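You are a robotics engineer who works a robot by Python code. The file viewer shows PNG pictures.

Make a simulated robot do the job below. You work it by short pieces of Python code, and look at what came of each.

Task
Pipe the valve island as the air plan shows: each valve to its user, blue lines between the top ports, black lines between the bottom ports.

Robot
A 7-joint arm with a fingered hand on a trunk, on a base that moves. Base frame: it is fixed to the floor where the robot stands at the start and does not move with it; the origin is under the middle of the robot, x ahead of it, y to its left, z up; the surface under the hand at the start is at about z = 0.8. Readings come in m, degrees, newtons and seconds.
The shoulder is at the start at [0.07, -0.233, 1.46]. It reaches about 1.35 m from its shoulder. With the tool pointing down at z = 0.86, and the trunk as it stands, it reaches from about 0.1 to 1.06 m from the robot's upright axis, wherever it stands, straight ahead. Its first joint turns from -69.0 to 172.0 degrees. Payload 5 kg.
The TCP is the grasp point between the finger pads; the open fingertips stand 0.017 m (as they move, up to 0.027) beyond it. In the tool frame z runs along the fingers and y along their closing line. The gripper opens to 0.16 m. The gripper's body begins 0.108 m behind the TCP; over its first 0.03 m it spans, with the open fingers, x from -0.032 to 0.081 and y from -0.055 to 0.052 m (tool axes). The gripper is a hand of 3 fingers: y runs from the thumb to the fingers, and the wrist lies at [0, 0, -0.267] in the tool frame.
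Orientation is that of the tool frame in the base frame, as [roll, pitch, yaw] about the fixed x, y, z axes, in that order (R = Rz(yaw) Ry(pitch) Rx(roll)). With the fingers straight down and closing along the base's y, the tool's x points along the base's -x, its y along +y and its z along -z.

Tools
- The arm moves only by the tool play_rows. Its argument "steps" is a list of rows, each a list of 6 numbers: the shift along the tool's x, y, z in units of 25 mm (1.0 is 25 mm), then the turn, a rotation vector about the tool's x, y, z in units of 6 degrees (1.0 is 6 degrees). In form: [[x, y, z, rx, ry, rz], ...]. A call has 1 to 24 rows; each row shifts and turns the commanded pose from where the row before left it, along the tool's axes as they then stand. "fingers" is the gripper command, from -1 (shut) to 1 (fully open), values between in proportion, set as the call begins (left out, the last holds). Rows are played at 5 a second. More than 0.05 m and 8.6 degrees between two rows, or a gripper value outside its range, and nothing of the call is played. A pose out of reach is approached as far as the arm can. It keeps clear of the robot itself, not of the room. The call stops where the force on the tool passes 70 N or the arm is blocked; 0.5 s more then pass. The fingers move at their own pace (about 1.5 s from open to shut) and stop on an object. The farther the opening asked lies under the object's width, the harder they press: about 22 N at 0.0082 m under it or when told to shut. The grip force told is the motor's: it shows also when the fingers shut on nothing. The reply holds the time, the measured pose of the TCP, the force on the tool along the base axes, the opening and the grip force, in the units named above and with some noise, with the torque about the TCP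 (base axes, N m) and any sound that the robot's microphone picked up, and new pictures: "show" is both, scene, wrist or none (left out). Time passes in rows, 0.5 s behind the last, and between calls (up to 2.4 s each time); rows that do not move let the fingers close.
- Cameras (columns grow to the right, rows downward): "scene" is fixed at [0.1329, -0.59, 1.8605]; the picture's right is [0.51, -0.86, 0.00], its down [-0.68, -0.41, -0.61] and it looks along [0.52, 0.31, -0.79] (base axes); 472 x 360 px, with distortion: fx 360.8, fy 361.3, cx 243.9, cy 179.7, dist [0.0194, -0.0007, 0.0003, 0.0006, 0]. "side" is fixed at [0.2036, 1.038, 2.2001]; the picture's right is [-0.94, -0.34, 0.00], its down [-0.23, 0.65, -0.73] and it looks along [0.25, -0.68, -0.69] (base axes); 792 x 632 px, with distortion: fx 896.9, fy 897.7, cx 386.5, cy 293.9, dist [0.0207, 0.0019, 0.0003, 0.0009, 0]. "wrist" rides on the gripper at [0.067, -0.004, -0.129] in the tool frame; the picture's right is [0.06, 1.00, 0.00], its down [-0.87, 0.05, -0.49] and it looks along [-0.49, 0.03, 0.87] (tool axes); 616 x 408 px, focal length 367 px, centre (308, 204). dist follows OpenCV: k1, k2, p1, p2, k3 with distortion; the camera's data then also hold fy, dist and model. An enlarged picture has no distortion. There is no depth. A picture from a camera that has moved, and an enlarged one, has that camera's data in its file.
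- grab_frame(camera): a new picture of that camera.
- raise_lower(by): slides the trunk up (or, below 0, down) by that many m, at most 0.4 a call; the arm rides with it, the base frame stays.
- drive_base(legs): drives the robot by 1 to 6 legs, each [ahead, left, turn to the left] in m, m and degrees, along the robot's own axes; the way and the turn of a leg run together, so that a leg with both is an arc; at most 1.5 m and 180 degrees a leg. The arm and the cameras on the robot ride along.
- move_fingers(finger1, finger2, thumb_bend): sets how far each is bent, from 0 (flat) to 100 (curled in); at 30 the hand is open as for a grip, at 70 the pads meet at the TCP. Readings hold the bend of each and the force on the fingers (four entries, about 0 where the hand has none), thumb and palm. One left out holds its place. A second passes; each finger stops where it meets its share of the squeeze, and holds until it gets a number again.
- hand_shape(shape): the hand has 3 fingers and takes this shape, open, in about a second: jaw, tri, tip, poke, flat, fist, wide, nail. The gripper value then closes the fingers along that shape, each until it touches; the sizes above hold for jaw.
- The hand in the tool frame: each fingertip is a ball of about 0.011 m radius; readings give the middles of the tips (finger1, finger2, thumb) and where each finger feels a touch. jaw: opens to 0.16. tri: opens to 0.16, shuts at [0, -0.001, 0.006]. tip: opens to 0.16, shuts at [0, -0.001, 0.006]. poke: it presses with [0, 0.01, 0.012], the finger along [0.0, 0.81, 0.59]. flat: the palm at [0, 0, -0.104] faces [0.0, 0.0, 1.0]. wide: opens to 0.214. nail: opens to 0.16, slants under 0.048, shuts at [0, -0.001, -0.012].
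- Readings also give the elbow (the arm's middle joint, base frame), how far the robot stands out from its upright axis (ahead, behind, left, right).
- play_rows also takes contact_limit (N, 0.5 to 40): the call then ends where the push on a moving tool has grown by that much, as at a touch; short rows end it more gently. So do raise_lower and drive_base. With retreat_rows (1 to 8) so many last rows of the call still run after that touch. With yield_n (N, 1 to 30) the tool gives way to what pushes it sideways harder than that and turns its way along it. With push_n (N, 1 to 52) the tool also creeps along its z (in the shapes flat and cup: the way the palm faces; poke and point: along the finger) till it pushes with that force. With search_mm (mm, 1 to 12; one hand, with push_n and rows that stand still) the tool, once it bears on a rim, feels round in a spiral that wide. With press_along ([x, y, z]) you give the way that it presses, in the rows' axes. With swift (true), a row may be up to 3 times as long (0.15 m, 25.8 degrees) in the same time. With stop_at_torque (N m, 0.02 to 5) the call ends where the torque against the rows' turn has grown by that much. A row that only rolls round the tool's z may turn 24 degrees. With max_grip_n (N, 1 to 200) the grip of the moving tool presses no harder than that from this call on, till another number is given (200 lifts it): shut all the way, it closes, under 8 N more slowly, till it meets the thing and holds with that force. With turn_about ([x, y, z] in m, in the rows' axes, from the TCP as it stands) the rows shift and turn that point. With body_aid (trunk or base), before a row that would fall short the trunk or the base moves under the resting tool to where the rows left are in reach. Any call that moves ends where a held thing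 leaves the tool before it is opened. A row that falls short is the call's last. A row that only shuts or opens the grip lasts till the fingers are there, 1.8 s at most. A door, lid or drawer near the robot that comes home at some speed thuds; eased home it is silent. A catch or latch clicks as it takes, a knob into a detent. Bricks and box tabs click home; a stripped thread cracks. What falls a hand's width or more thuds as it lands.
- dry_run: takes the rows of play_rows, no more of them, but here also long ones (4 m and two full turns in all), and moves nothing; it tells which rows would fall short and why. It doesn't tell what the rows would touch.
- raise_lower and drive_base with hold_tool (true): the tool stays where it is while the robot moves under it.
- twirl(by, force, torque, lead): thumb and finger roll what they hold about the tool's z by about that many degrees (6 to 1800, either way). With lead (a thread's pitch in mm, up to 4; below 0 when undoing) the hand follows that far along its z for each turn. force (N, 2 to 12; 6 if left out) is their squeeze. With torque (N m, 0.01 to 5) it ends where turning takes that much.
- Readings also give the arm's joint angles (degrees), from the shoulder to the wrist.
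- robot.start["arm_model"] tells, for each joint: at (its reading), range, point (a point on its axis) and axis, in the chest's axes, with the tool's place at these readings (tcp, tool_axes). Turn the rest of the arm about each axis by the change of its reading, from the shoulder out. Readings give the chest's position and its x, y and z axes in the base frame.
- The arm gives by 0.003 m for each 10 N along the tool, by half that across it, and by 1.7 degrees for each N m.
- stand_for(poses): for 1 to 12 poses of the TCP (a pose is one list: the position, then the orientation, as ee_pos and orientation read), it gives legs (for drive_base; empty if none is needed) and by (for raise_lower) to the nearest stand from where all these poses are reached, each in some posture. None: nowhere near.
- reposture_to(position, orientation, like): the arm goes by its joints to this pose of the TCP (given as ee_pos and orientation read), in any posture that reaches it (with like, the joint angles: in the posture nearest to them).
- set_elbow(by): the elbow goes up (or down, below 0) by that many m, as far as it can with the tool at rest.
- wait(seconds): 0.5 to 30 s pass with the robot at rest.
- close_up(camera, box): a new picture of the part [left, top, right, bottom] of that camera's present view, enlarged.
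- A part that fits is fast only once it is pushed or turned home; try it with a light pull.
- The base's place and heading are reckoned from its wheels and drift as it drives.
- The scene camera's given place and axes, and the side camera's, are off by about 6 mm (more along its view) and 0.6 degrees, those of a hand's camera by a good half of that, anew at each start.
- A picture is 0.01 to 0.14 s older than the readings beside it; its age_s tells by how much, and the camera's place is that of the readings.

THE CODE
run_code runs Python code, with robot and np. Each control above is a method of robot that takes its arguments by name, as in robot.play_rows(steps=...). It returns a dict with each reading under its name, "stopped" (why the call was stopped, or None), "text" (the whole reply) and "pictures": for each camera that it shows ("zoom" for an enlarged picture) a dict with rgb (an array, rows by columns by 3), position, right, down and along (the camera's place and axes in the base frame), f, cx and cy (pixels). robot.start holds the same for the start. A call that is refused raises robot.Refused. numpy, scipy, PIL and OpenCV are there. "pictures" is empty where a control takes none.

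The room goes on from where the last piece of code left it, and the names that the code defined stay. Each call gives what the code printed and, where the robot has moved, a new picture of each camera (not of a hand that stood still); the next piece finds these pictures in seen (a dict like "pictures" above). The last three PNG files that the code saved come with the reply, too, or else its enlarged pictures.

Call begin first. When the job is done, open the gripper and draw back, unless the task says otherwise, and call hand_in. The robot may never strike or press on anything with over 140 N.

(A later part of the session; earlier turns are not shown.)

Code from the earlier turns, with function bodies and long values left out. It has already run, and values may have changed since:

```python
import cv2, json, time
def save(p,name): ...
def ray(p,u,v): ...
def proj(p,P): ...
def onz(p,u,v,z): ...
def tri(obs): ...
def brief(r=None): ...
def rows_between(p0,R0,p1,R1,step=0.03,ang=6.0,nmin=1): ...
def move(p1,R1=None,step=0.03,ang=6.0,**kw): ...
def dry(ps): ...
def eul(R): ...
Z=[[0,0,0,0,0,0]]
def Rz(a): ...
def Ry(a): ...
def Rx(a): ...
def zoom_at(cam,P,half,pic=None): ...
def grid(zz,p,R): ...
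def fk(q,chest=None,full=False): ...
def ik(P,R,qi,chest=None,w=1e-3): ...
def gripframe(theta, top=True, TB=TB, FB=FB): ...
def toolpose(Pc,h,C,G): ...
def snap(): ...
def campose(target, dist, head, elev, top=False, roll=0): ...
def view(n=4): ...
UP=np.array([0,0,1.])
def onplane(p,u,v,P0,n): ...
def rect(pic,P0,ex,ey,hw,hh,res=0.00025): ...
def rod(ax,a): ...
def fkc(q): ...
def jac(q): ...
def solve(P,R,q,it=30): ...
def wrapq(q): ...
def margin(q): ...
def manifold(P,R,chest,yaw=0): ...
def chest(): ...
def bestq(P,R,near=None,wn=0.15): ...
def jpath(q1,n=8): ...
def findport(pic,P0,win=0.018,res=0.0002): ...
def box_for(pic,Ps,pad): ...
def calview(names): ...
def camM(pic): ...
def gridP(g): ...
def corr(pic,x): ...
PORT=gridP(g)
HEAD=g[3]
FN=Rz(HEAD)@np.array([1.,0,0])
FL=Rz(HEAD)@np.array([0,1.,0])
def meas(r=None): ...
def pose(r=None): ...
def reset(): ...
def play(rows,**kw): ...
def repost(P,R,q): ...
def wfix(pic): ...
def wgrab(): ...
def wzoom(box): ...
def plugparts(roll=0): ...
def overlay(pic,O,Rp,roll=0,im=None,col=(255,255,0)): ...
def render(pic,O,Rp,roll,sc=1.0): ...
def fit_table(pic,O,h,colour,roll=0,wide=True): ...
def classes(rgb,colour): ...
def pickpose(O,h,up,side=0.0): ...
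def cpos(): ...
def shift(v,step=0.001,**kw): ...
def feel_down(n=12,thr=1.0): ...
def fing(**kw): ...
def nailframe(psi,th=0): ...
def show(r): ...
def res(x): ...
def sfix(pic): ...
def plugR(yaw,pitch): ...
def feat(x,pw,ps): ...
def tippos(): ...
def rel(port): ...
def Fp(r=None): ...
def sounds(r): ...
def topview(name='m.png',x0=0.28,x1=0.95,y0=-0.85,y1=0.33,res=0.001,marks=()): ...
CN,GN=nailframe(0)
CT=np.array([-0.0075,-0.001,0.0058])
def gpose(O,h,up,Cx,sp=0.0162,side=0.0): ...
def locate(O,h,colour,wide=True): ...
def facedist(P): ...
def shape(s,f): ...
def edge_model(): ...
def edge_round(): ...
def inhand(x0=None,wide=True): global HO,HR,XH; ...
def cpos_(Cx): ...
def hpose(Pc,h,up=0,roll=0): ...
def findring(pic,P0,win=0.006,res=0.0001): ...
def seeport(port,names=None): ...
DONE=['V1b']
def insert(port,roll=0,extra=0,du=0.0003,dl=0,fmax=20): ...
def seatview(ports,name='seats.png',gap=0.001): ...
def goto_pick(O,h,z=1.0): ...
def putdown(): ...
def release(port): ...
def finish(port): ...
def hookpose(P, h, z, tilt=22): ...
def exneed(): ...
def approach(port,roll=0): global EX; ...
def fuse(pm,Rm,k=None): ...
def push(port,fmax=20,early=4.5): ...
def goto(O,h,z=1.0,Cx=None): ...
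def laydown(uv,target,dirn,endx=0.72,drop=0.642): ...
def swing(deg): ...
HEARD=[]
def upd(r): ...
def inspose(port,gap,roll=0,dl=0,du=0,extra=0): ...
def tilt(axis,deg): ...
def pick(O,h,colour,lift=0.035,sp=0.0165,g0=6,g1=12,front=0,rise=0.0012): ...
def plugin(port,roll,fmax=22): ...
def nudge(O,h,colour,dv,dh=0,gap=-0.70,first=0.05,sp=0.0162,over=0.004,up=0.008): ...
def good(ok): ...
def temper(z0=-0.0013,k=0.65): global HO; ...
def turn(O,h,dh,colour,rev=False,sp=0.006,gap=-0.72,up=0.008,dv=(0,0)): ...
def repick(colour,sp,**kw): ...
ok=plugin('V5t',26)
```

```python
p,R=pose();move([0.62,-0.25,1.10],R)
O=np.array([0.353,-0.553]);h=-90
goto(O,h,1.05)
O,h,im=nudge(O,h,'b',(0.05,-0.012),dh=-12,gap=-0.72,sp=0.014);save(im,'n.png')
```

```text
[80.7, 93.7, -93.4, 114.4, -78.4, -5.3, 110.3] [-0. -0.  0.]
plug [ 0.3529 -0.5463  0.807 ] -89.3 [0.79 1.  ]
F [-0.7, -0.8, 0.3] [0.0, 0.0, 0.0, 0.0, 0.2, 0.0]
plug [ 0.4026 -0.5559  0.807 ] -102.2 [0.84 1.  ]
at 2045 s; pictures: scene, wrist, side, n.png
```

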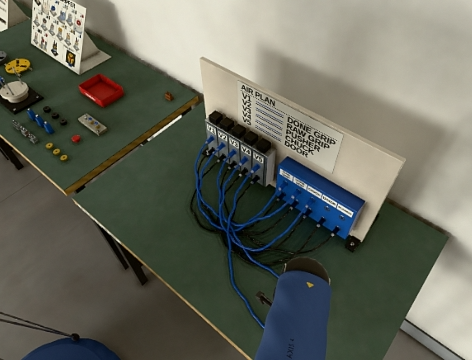

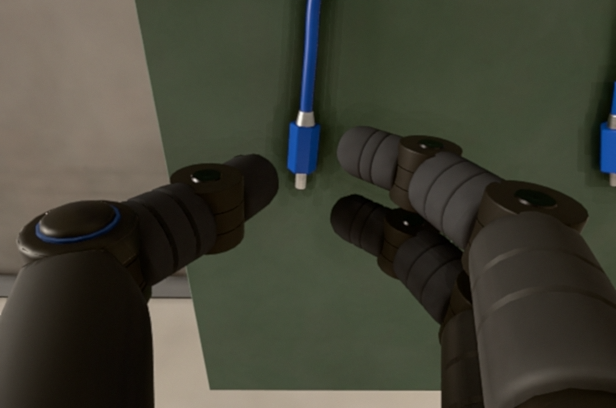

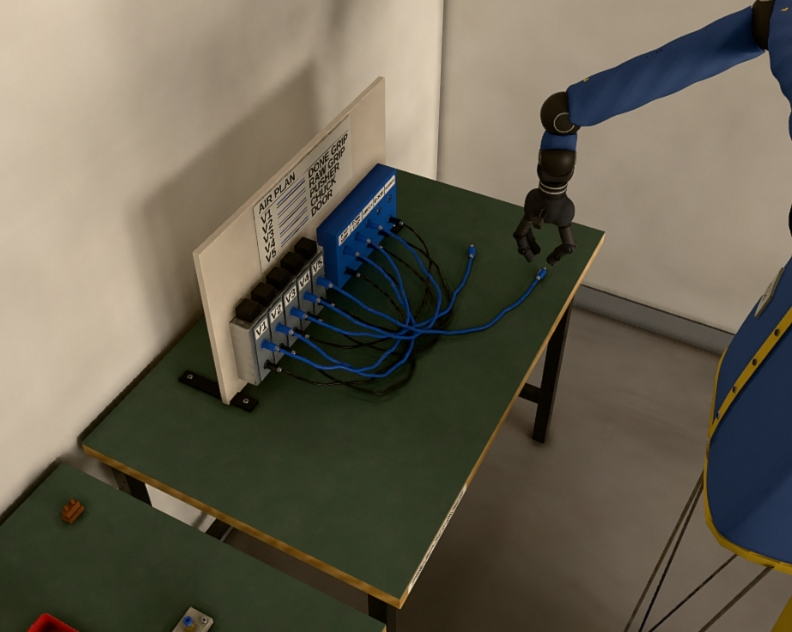

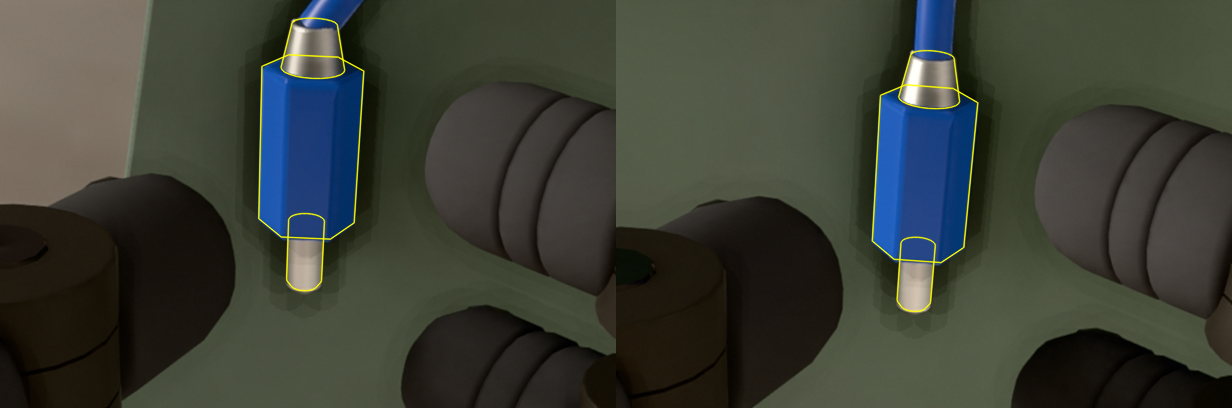

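```python
ok,im=pick(O,h,'b',sp=0.0166);print(ok,good(ok));save(im,'p.png')
if good(ok):
    for ps in [hpose([0.47,-0.52,0.97],-80,5),hpose([0.60,-0.50,1.05],-30,10,10),hpose([0.667,-0.48,1.0],HEAD,5,22)]:
        r=move(*ps,step=0.015,ang=4);brief()
    im=approach('U4t',28);save(im,'a.png')
```

```text
plug [ 0.4025 -0.5561  0.807 ] -101.9 [0.78 1.  ]
plug [ 0.4025 -0.5562  0.807 ] -102.0 [0.75 1.  ]
down 5 [ 0.4063 -0.5398  0.811 ] [0.0, 0.9, 0.0, 0.0, 0.0, 0.0] [0.5, -0.2, 2.2] [None, [-0.0158, 0.0187, -0.001], None]
[[0.0153, 0.007, -0.0107], [-0.0155, 0.013, -0.0116], [-0.0005, -0.0169, -0.0141]] [0.0, 2.3, 0.0, 0.0, 4.8, 0.1] 5.1 [None, [-0.0162, 0.0065, -0.0072], [0.0001, -0.0094, -0.009]] None
[ 0.4063 -0.5398  0.8122]
[[0.0157, 0.0073, -0.0102], [-0.0149, 0.0131, -0.0119], [-0.0003, -0.0164, -0.013]] [0.0, 2.1, 0.1, 0.1, 5.7, 0.0] 5.9 [None, [-0.0183, 0.0055, -0.0054], [0.0013, -0.0082, -0.007]] None
[[0.0147, 0.007, -0.0111], [-0.0145, 0.0123, -0.0105], [-0.0003, -0.0164, -0.013]] [0.1, 6.1, 0.0, 0.0, 12.2, 0.2] 12.4 [None, [-0.0189, 0.0053, -0.0036], [-0.0022, -0.0079, -0.0058]] None
inhand [-25.7  -0.4  -2.7   1.9   4.7   0.5] score 0.63 tip [-37.7   0.   -1.7]
True True
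t 2065.1 p [0.4682, -0.5139, 0.9588] o [179.7, 5.0, 100.0] F [0.5, 0.1, 0.0] gap 0.0012 g 11.5 q [74.4, 79.5, -94.5, 102.5, -72.0, -12.2, 102.2] stop None
t 2068.3 p [0.5971, -0.4952, 1.0376] o [170.1, 10.4, 150.0] F [0.6, -0.1, -0.4] gap 0.0012 g 12.0 q [82.1, 77.9, -93.7, 97.3, -64.7, -4.6, 47.3] stop None
t 2070.3 p [0.6618, -0.4737, 0.9879] o [158.2, 5.3, 171.5] F [-0.7, 0.0, -1.0] gap 0.0012 g 11.6 q [77.6, 67.8, -94.3, 75.7, -62.0, 18.5, 17.3] stop None
[[0.0147, 0.007, -0.0111], [-0.0145, 0.0123, -0.0105], [-0.0003, -0.0164, -0.013]] [0.0, 6.2, 0.1, 0.0, 12.7, 0.0] 12.1 [None, [-0.0181, 0.0051, -0.005], [-0.0018, -0.0085, -0.0064]] None
inhand [-25.1  -0.4  -3.6   0.9   3.5  -3.6] score 0.63 tip [-37.1  -0.2  -2.9]
t 2073.8 p [0.726, -0.4748, 0.9308] o [151.9, 4.1, 169.0] F [0.2, -0.1, -0.1] gap 0.0012 g 12.2 q [73.8, 58.4, -94.4, 57.2, -60.0, 29.0, 12.5] stop None
seen {'U4t': 0.8, 'U5t': 0.8} corr [-0.1  0.3  0.1] rel [-22.4   0.5   0.5]
at 2074 s; pictures: scene, wrist, side, p.png, a.png
```

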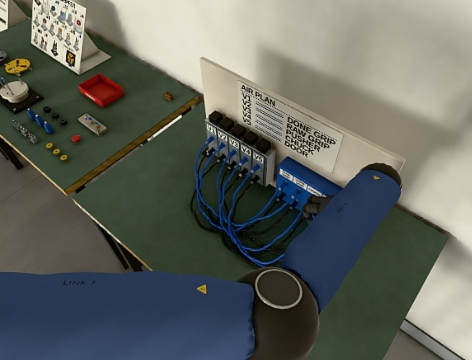

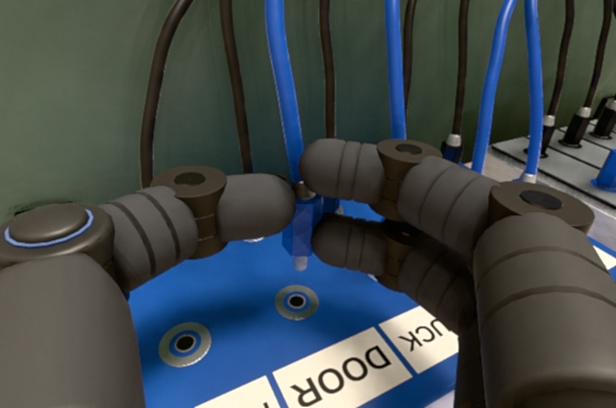

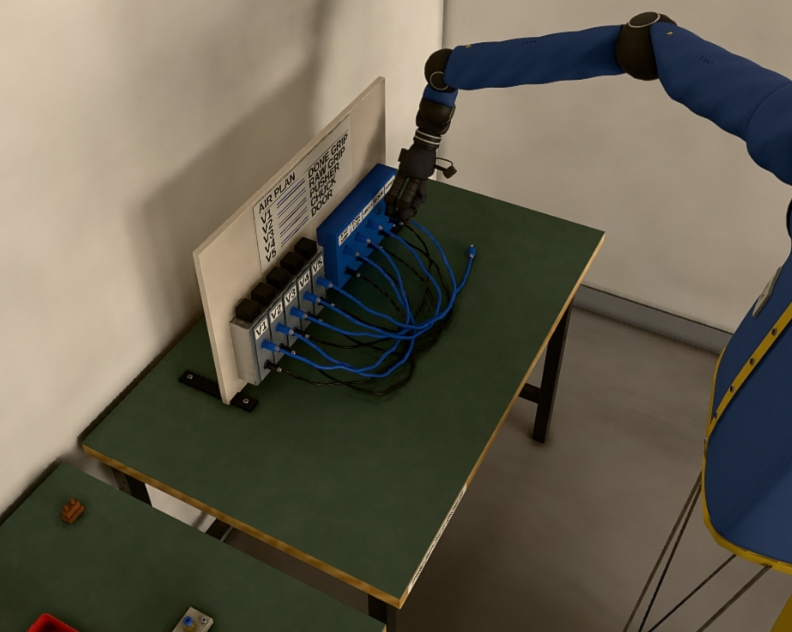

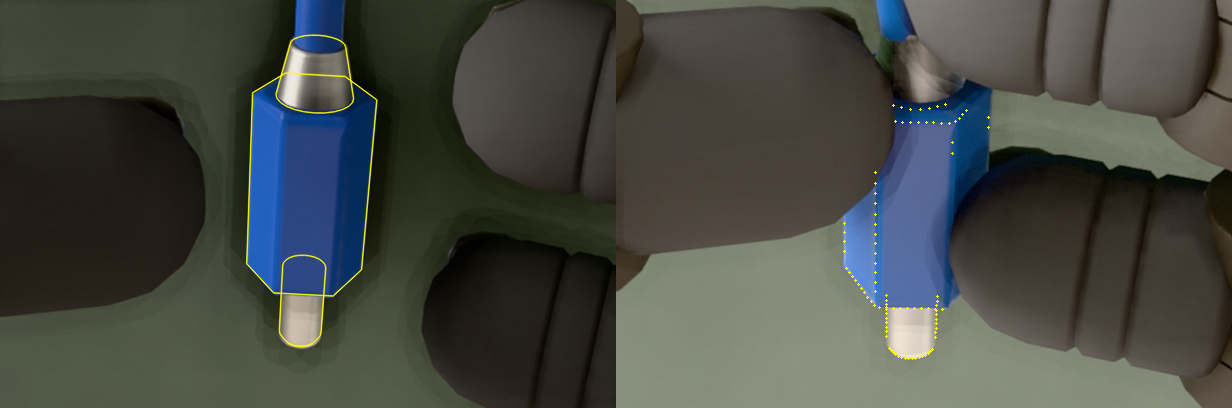

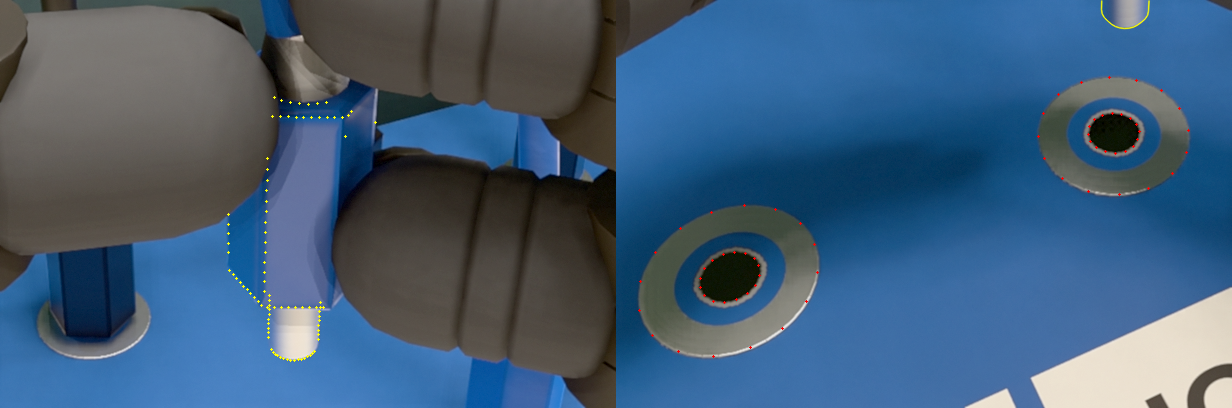

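```python
ok=plugin('U4t',28);print(ok,DONE)
if ok: topview()
```

```text
tempered 1.0
seen {'U4t': 0.79, 'U5t': 0.79} corr [ 0.1 -0.3 -0.3] rel [-11.8  -0.3  -0.3]
SOUND ['heard: snap']
-0:0,0,0 1:0,-1,-1 2:1,0,-1 3:-3,-1,0 4:-3,1,0 5:-3,1,0 6:-3,-0,0 7:-3,-0,0 8:-4,2,-1 9:-4,-0,0 10:-6,1,-1 11:-7,1,-0 12:-9,0,1 13:-9,1,1 14:-9,0,2 15:-10,1,-2['heard: snap']
[0.0, 8.5, 0.0, 0.0, 13.0, 0.1] [-0.04, -0.04, -0.04] [None, [-0.0181, 0.0054, -0.0042], [-0.0016, -0.0076, -0.0056]] [15.   0.3  0.3]
pull [-8.4, -4.2, -0.9, 4.4, 5.3] True []
seat [11.4  0.3  0.3] [ 2.2  0.4 -1.5]
[0.1, 0.0, 0.1, 0.0, 0.0, 0.0] [ 0.1  0.1 -0.2] []
[-0.7 -0.2 -0.3] []
True ['V1b', 'U1b', 'V2b', 'U2b', 'V3b', 'V4b', 'U3b', 'V5b', 'U4b', 'U5b', 'V2t', 'U1t', 'V1t', 'U2t', 'V3t', 'V4t', 'U3t', 'V5t', 'U4t']
at 2093 s; pictures: scene, wrist, side, m.png
```

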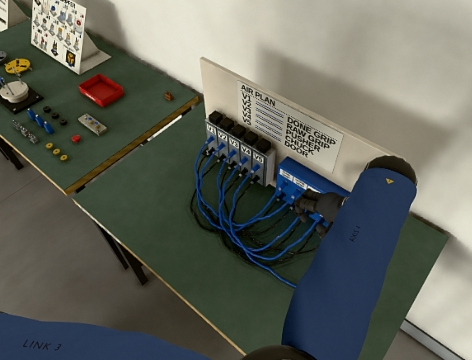

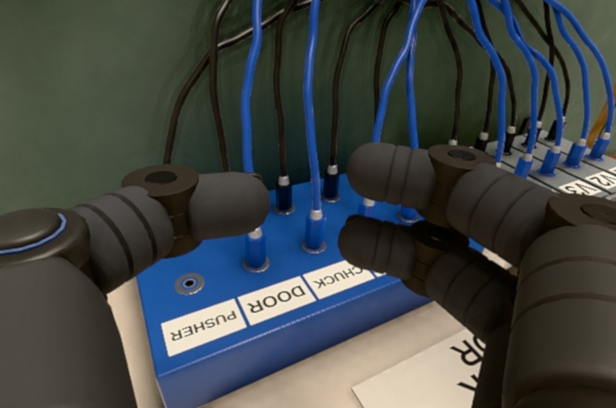

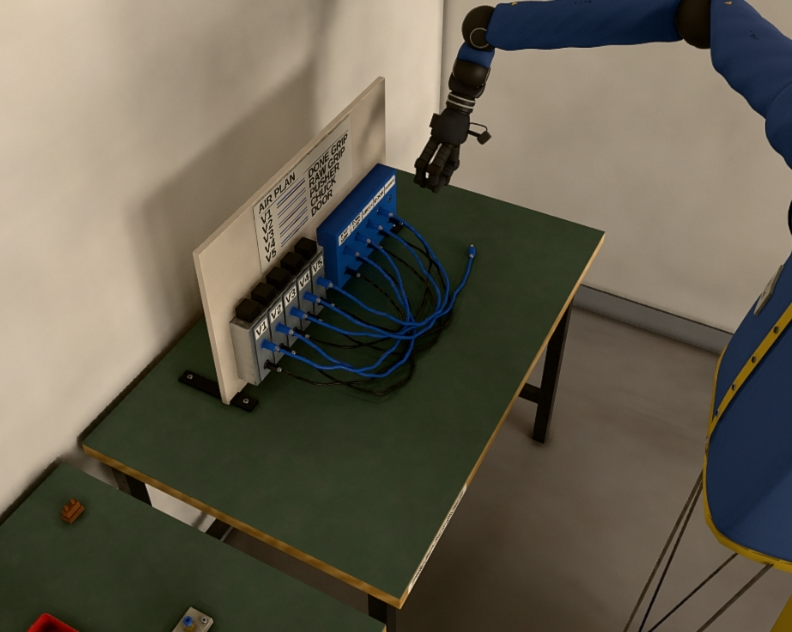

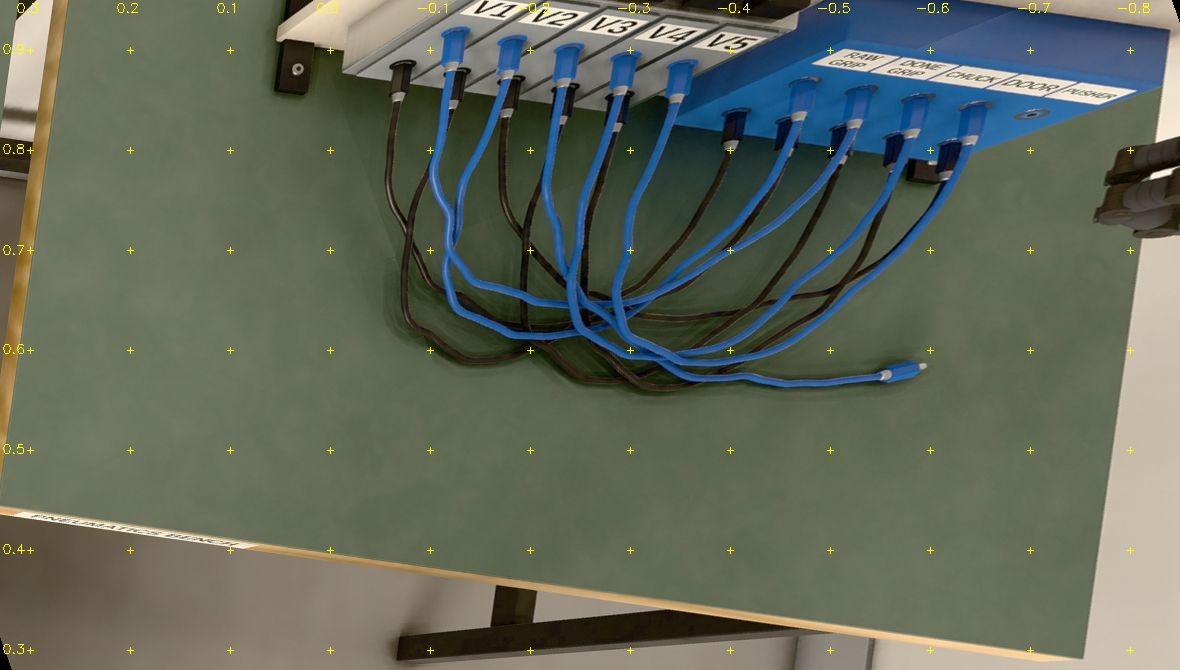

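```python
p,R=pose();move([0.60,-0.52,1.06],R)
O=np.array([0.581,-0.580]);h=-77
goto(O,h,1.0)
ok,im=pick(O,h,'b',sp=0.0168);print(ok,good(ok));save(im,'p.png')
if good(ok):
    for ps in [hpose([0.60,-0.55,0.92],-55,3),hpose([0.66,-0.535,0.96],HEAD,3,20)]:
        r=move(*ps,step=0.012,ang=4,contact_limit=4);brief()
    im=approach('U5t',28);save(im,'a.png')
```

```text
[78.7, 71.6, -91.9, 83.2, -77.1, -2.3, 88.7] [0. 0. 0.]
plug [ 0.5808 -0.5797  0.807 ] -77.0 [0.69 1.  ]
plug [ 0.5817 -0.5796  0.807 ] -77.0 [0.59 1.  ]
down 5 [ 0.5769 -0.5627  0.8104] [0.8, 0.2, 0.1, 0.1, 0.8, 0.0] [0.1, -0.9, 2.3] [[0.0132, 0.0191, -0.0004], None, [-0.0009, -0.0241, -0.0011]]
[[0.0154, 0.0067, -0.0113], [-0.0155, 0.0154, -0.0117], [-0.0001, -0.0181, -0.0131]] [0.1, 2.1, 0.0, 0.0, 5.0, 0.0] 5.6 [None, [-0.016, 0.0071, -0.0071], [-0.0005, -0.0093, -0.0082]] None
[ 0.5769 -0.5625  0.8119]
[[0.0148, 0.0075, -0.0103], [-0.0148, 0.0141, -0.0119], [-0.0005, -0.0157, -0.0146]] [0.0, 2.4, 0.1, 0.0, 6.2, 0.0] 6.3 [None, [-0.0199, 0.0063, -0.0037], [-0.0001, -0.0078, -0.0064]] None
[[0.0151, 0.0074, -0.0093], [-0.0145, 0.013, -0.0099], [-0.0001, -0.0159, -0.0127]] [0.0, 5.9, 0.1, 0.0, 12.2, 0.0] 13.0 [None, [-0.0196, 0.0056, -0.0039], [-0.0018, -0.0065, -0.0038]] None
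inhand [-24.7   0.3  -3.6   1.4   3.1  -3. ] score 0.61 tip [-36.7   0.6  -3. ]
True True
t 2115.5 p [0.5956, -0.5434, 0.9085] o [180.0, 3.4, 125.2] F [0.5, 0.5, -0.4] gap 0.0013 g 11.8 q [73.4, 68.0, -94.7, 80.8, -67.6, -6.4, 67.3] stop None
t 2118.8 p [0.6527, -0.5288, 0.9492] o [160.3, 3.2, 172.2] F [0.3, 1.0, 0.2] gap 0.0016 g 11.7 q [78.3, 66.2, -98.1, 67.7, -63.7, 21.2, 11.3] stop None
[[0.0151, 0.0074, -0.0093], [-0.0145, 0.013, -0.0099], [-0.0001, -0.0159, -0.0127]] [0.0, 5.8, 0.0, 0.1, 12.2, 0.1] 12.0 [None, [-0.0175, 0.0059, -0.0037], [-0.0024, -0.0072, -0.005]] None
inhand [-24.6   0.1  -4.2   0.    1.6  -2.5] score 0.68 tip [-36.6   0.1  -3.8]
t 2122.6 p [0.7189, -0.5274, 0.93] o [152.2, 4.3, 169.2] F [0.3, 1.0, 0.1] gap 0.0015 g 12.1 q [75.4, 57.9, -97.4, 50.6, -61.8, 33.3, 6.9] stop None
seen {'U5t': 0.79} corr [-0.3  0.4 -0.2] rel [-22.6   0.6   0.2]
at 2123 s; pictures: scene, wrist, side, p.png, a.png
```

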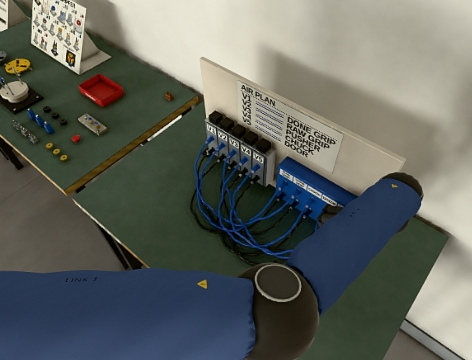

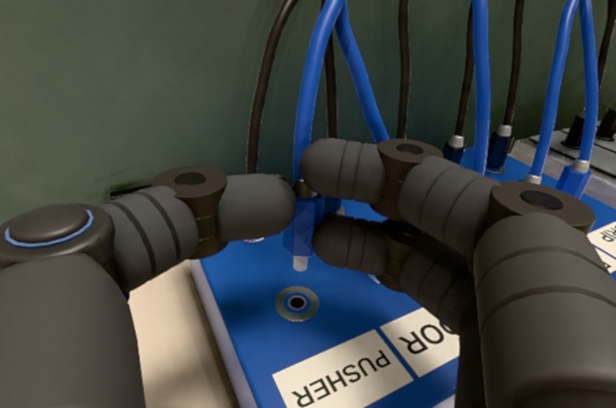

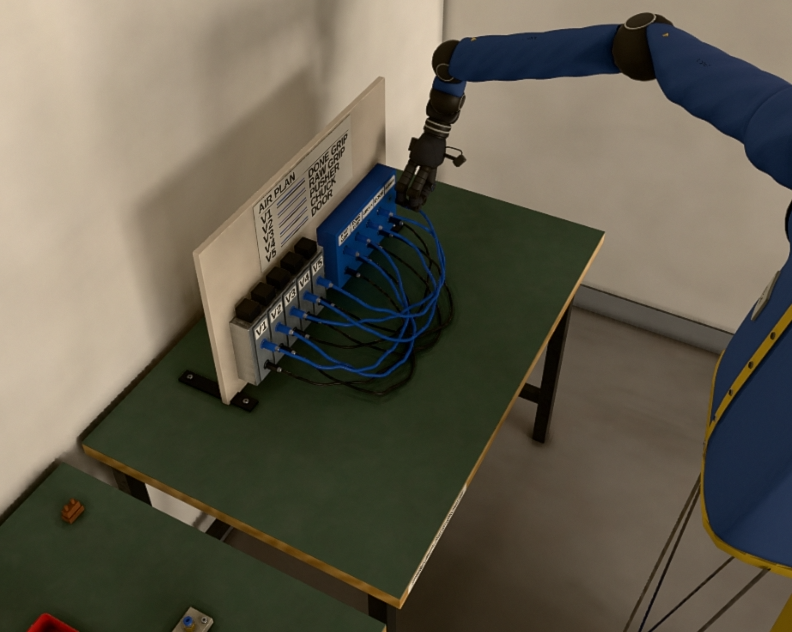

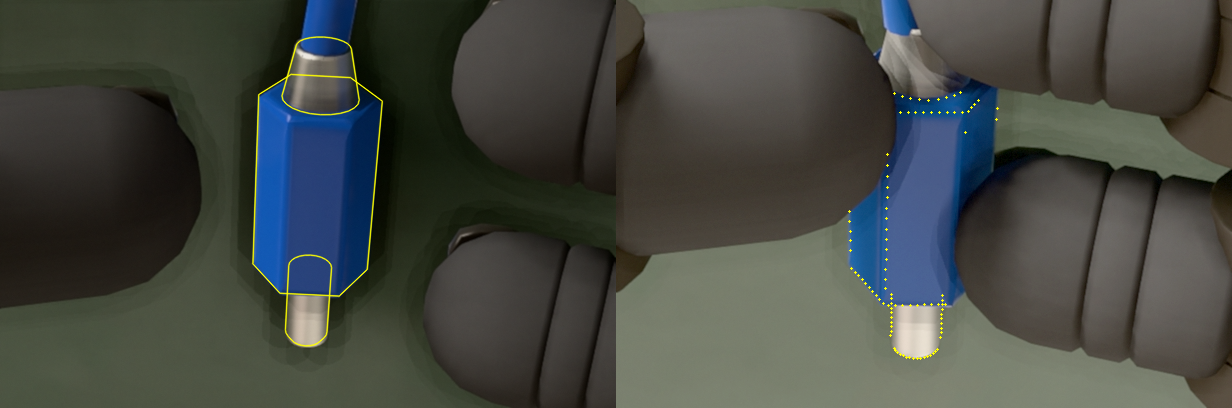

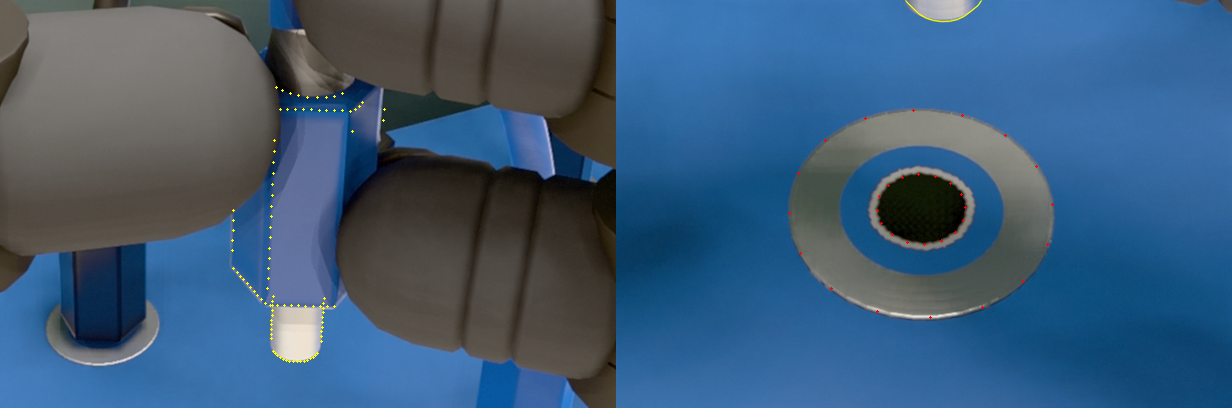

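```python
ok=plugin('U5t',28);print(ok,len(DONE),DONE)
if ok: topview()
```

```text
tempered 1.6
seen {'U5t': 0.77} corr [-0.1 -0.9 -0.4] rel [-11.9  -0.9  -0.4]
-0:-1,2,-0 1:-2,1,-1 2:-1,-0,0 3:-3,1,-2 4:-2,1,-1 5:-5,0,-0 6:-4,1,0 7:-6,1,0 8:-7,0,-0 9:-8,1,-1 10:-10,3,-1 11:-10,1,-0 12:-11,0,0 13:-14,1,-0 14:-13,-0,-1 15:-15,1,0 16:-16,1,1 17:-17,3,2 18:-20,3,0 19:-23,1,3
[0.3, 14.5, 0.1, 0.1, 13.0, 0.1] [-0.03, -0.26, 0.11] [[0.0062, 0.0056, -0.0079], [-0.0194, 0.0077, -0.0062], [0.0013, -0.0068, -0.0059]] [19.  2. -0.]
yaw 3 [-13.8  -0.1   1.1] [0.2, 8.0, 0.0, 0.0, 14.1, 0.0] [-0.03, 0.02, -0.15]
SOUND ['heard: snap']
18:-18,2,-1 19:-18,-0,1 20:-21,-1,-0 21:-25,-1,-0['heard: snap']
[0.6, 16.7, 0.1, 0.1, 14.5, 0.1] [0.0, -0.3, 0.03] [[0.0057, 0.0037, -0.008], [-0.0199, 0.0094, -0.008], [-0.0019, -0.0069, -0.0051]] [21.   3.1  0.4]
pull [-10.3, -5.5, -0.2, 5.6] True []
seat [14.4  3.1  0.4] [-0.3 -4.3 -0.8]
[0.0, 0.3, 0.0, 0.0, 0.1, 0.0] [-0.4 -0.9 -0.1] []
[ 0.2 -0.3 -0.6] []
True 20 ['V1b', 'U1b', 'V2b', 'U2b', 'V3b', 'V4b', 'U3b', 'V5b', 'U4b', 'U5b', 'V2t', 'U1t', 'V1t', 'U2t', 'V3t', 'V4t', 'U3t', 'V5t', 'U4t', 'U5t']
at 2146 s; pictures: scene, wrist, side, m.png
```

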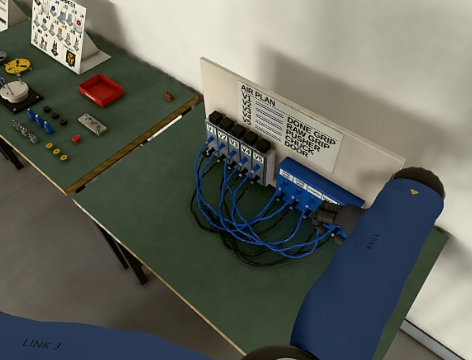

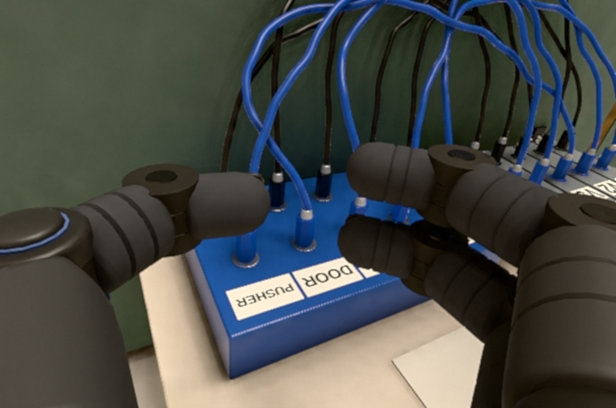

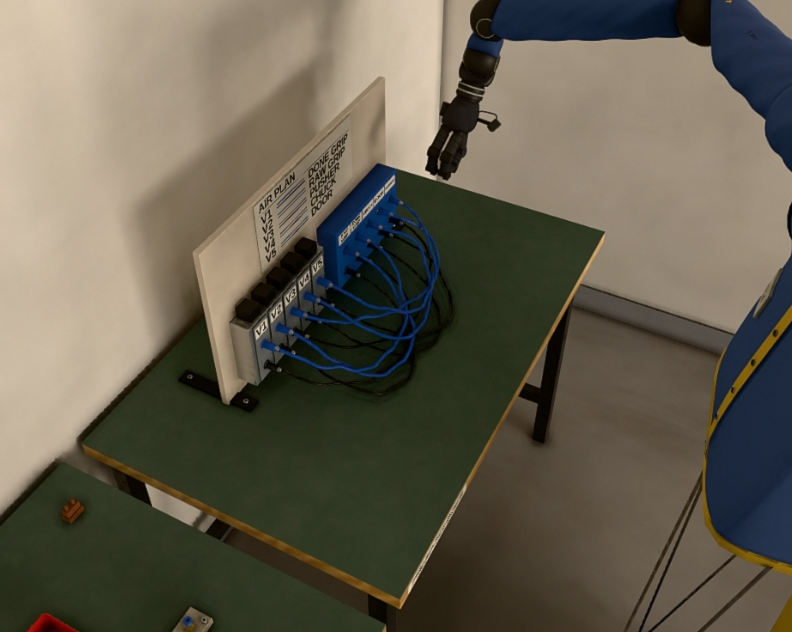

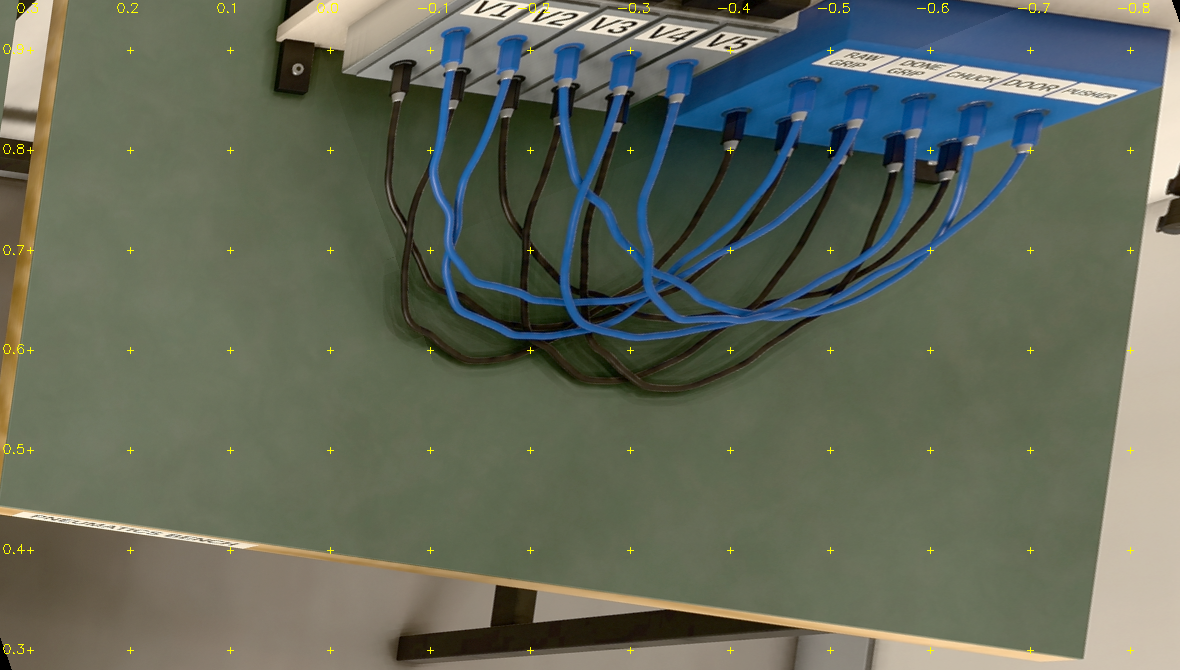

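```python
p,R=pose();r=move([0.58,-0.56,1.10],R)
r=move(*hpose([0.48,-0.60,1.16],HEAD,0,0));brief()
upd(robot.hand_shape(shape='jaw'));r=play(Z*8,fingers=1,max_grip_n=200)
upd(robot.wait(seconds=8));brief()
seatview([f'V{i}t' for i in range(1,6)]+[f'U{i}t' for i in range(1,6)],'seats_top.png')
seatview([f'V{i}b' for i in range(1,6)]+[f'U{i}b' for i in range(1,6)],'seats_bot.png')
print(HEARD)
```

```text
t 2149.7 p [0.473, -0.5981, 1.1498] o [179.9, 0.0, 171.7] F [-0.3, -0.4, 1.1] gap 0.0261 g 0.1 q [119.2, 83.5, -123.6, 96.2, -84.8, 2.4, 20.3] stop None
t 2160.4 p [0.4731, -0.598, 1.1491] o [179.8, -0.1, 171.6] F [-0.7, 0.4, 0.3] gap 0.1599 g 0.2 q [118.9, 83.4, -123.4, 96.1, -84.9, 2.5, 20.3] stop None
[(None, ['heard: snap']), (None, ['heard: snap']), (None, ['heard: snap']), (None, ['heard: snap']), (None, ['heard: snap']), (None, ['heard: snap']), (None, ['heard: snap']), (None, ['heard: snap']), (None, ['heard: snap']), (None, ['heard: snap']), (None, ['heard: snap']), (None, ['heard: snap']), (None, ['heard: snap'])]
at 2160 s; pictures: scene, wrist, side, seats_top.png, seats_bot.png
```

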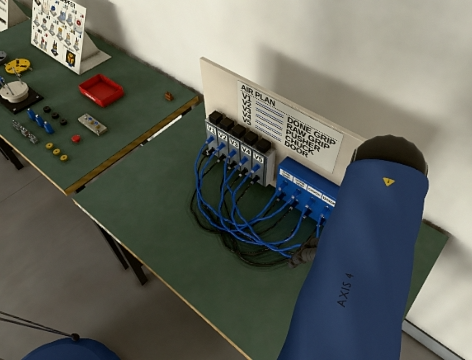

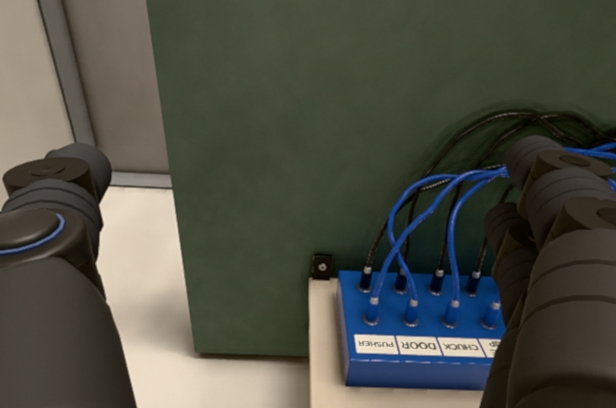

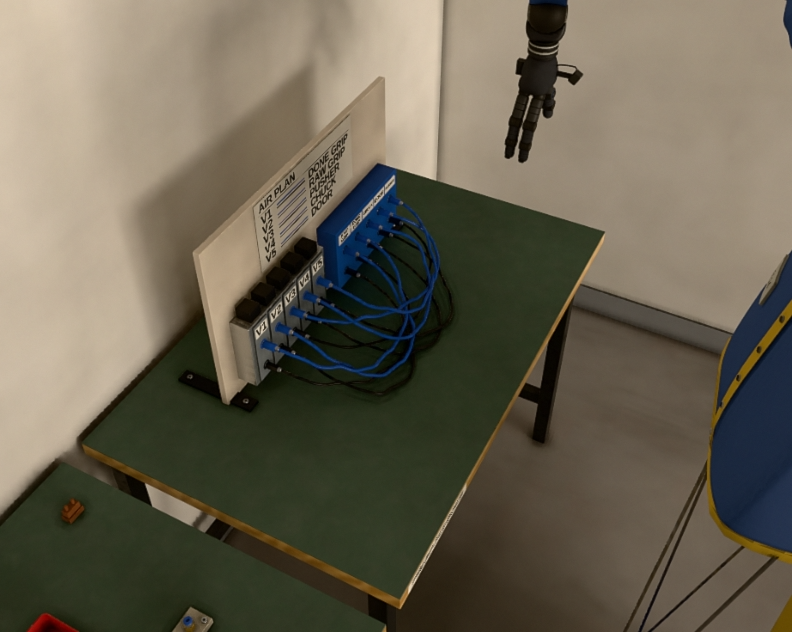

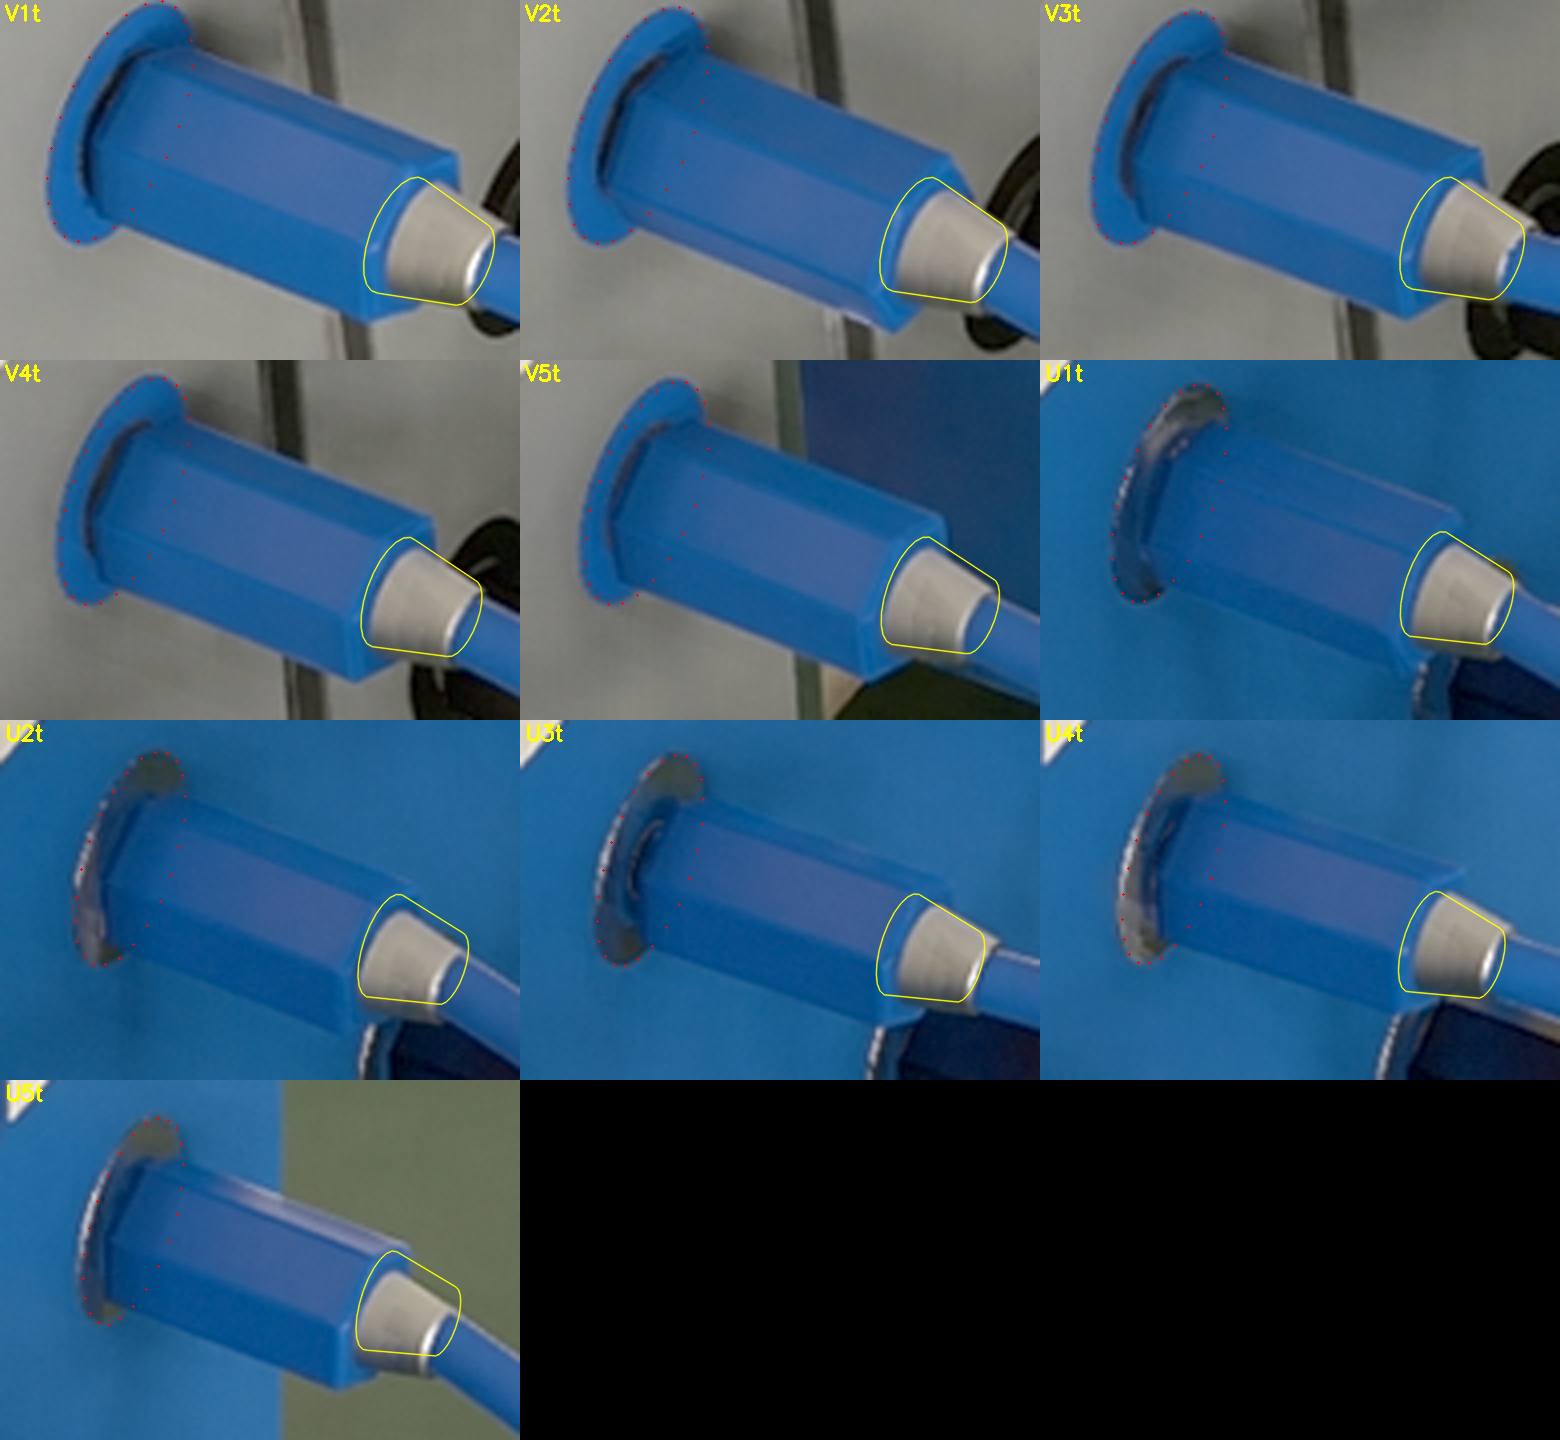

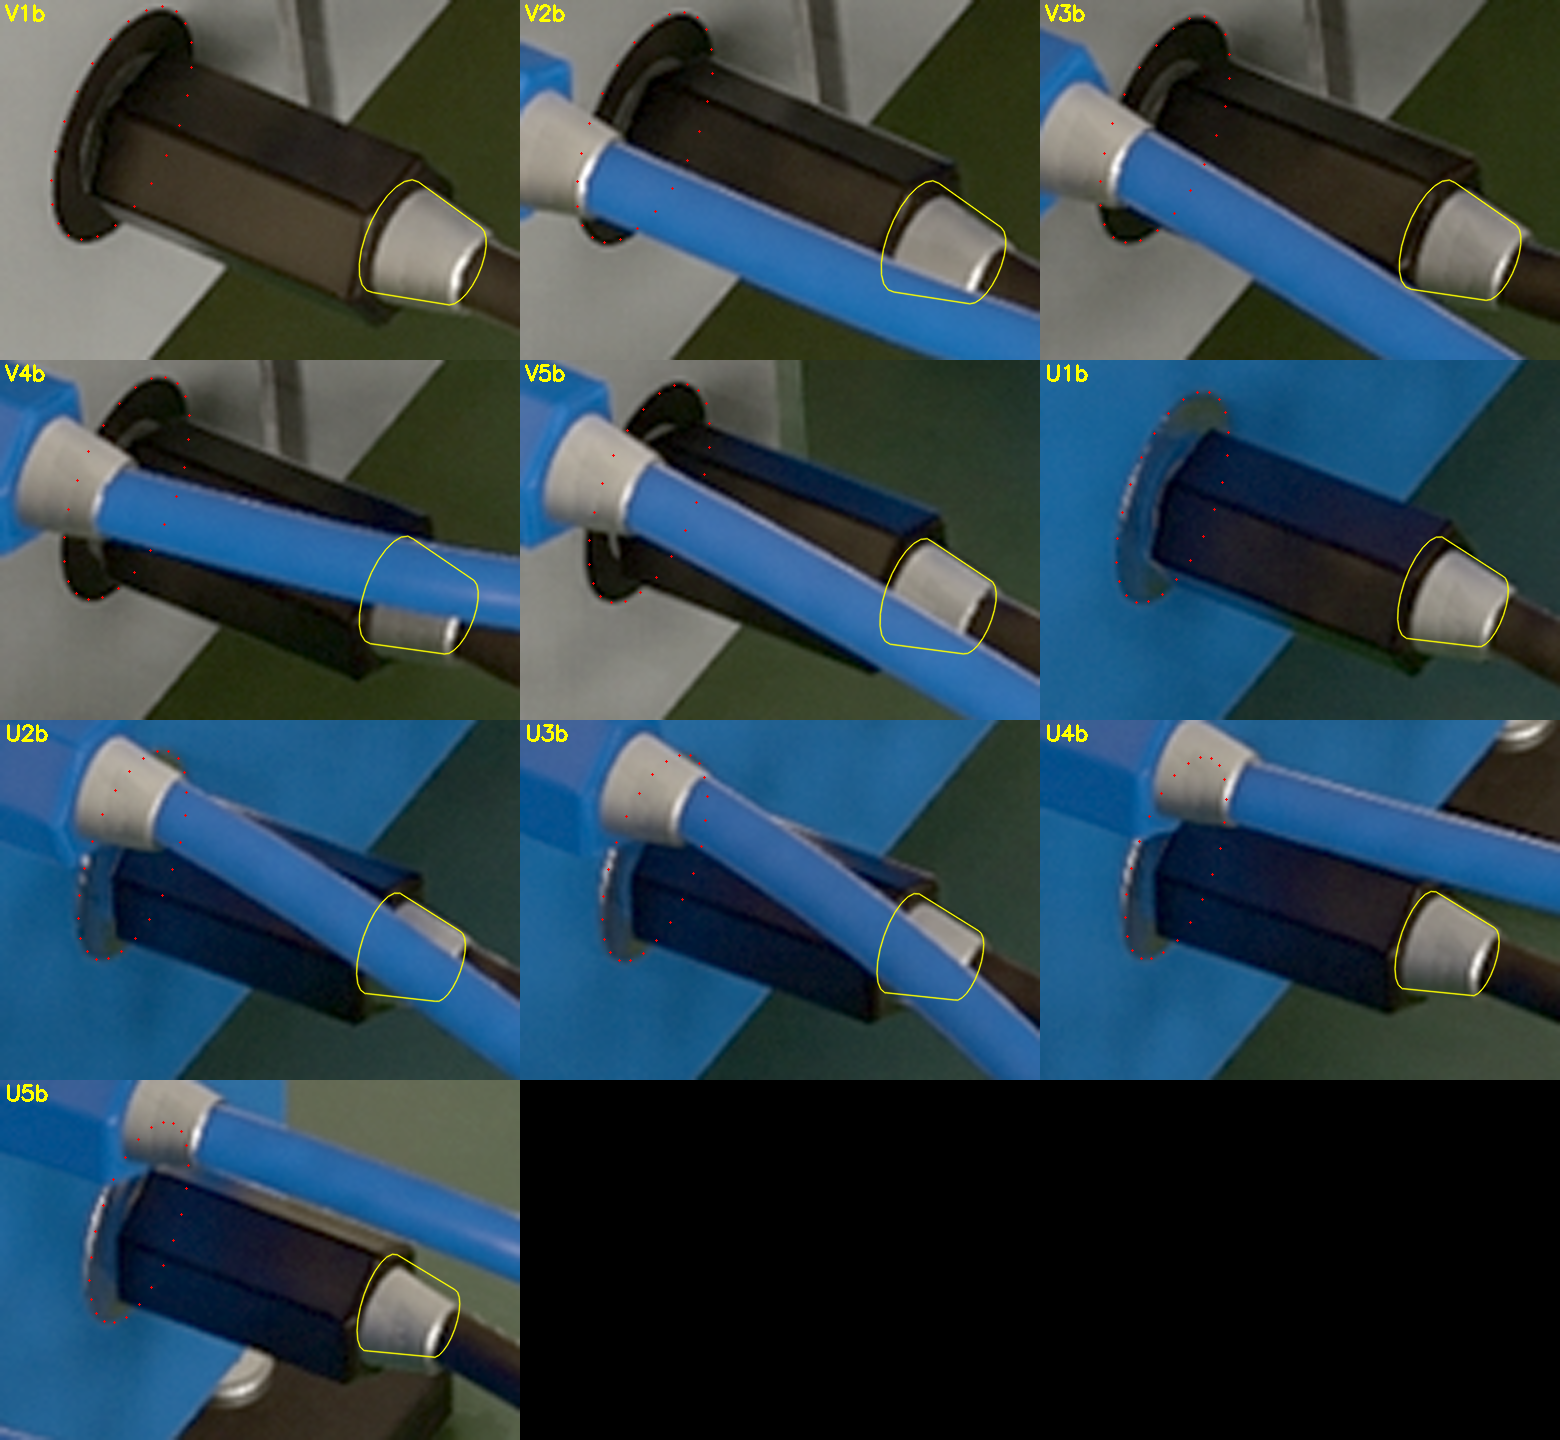

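```python
shape('tip',-0.70)
def tpose(port,back,up,pitch=5):
    R=Rz(HEAD)@Ry(-pitch)@GN.T
    return PORT[port]-FN*back+UP*up-R@CT,R
print(dry([tpose('U3t',0.10,0.12),tpose('U3t',0.03,0.05),tpose('U3t',0.0225,0)])[:250])
r=move(*tpose('U3t',0.10,0.12));r=move(*tpose('U3t',0.03,0.05),step=0.015);r=move(*tpose('U3t',0.0225,0.028),step=0.006,contact_limit=3);brief()
wp=wgrab();zz=wzoom(box_for(wp,[PORT['U3t']-FN*0.012],70));im=overlay(zz,PORT['U3t']-FN*0.0015,Rz(HEAD),28)
a=np.linspace(0,2*np.pi,24,endpoint=False)
for u,v in proj(zz,PORT['U3t']+0.0104*(np.outer(np.cos(a),FL)+np.outer(np.sin(a),UP))): cv2.circle(im,(int(u),int(v)),1,(255,0,0),-1)
save(im,'z.png')
```

```text
every row is in reach
fingertips at the last pose, as now bent (base frame): [[0.75, -0.407, 0.932], [0.78, -0.412, 0.935], [0.758, -0.455, 0.935]]
t 2171.9 p [0.7615, -0.4315, 0.9677] o [-180.0, 4.9, 171.9] F [-0.6, -0.5, 0.9] gap 0.0236 g 0.1 q [91.0, 49.6, -119.3, 69.4, -58.9, 7.4, 30.9] stop None
at 2172 s; pictures: scene, wrist, side, z.png
```

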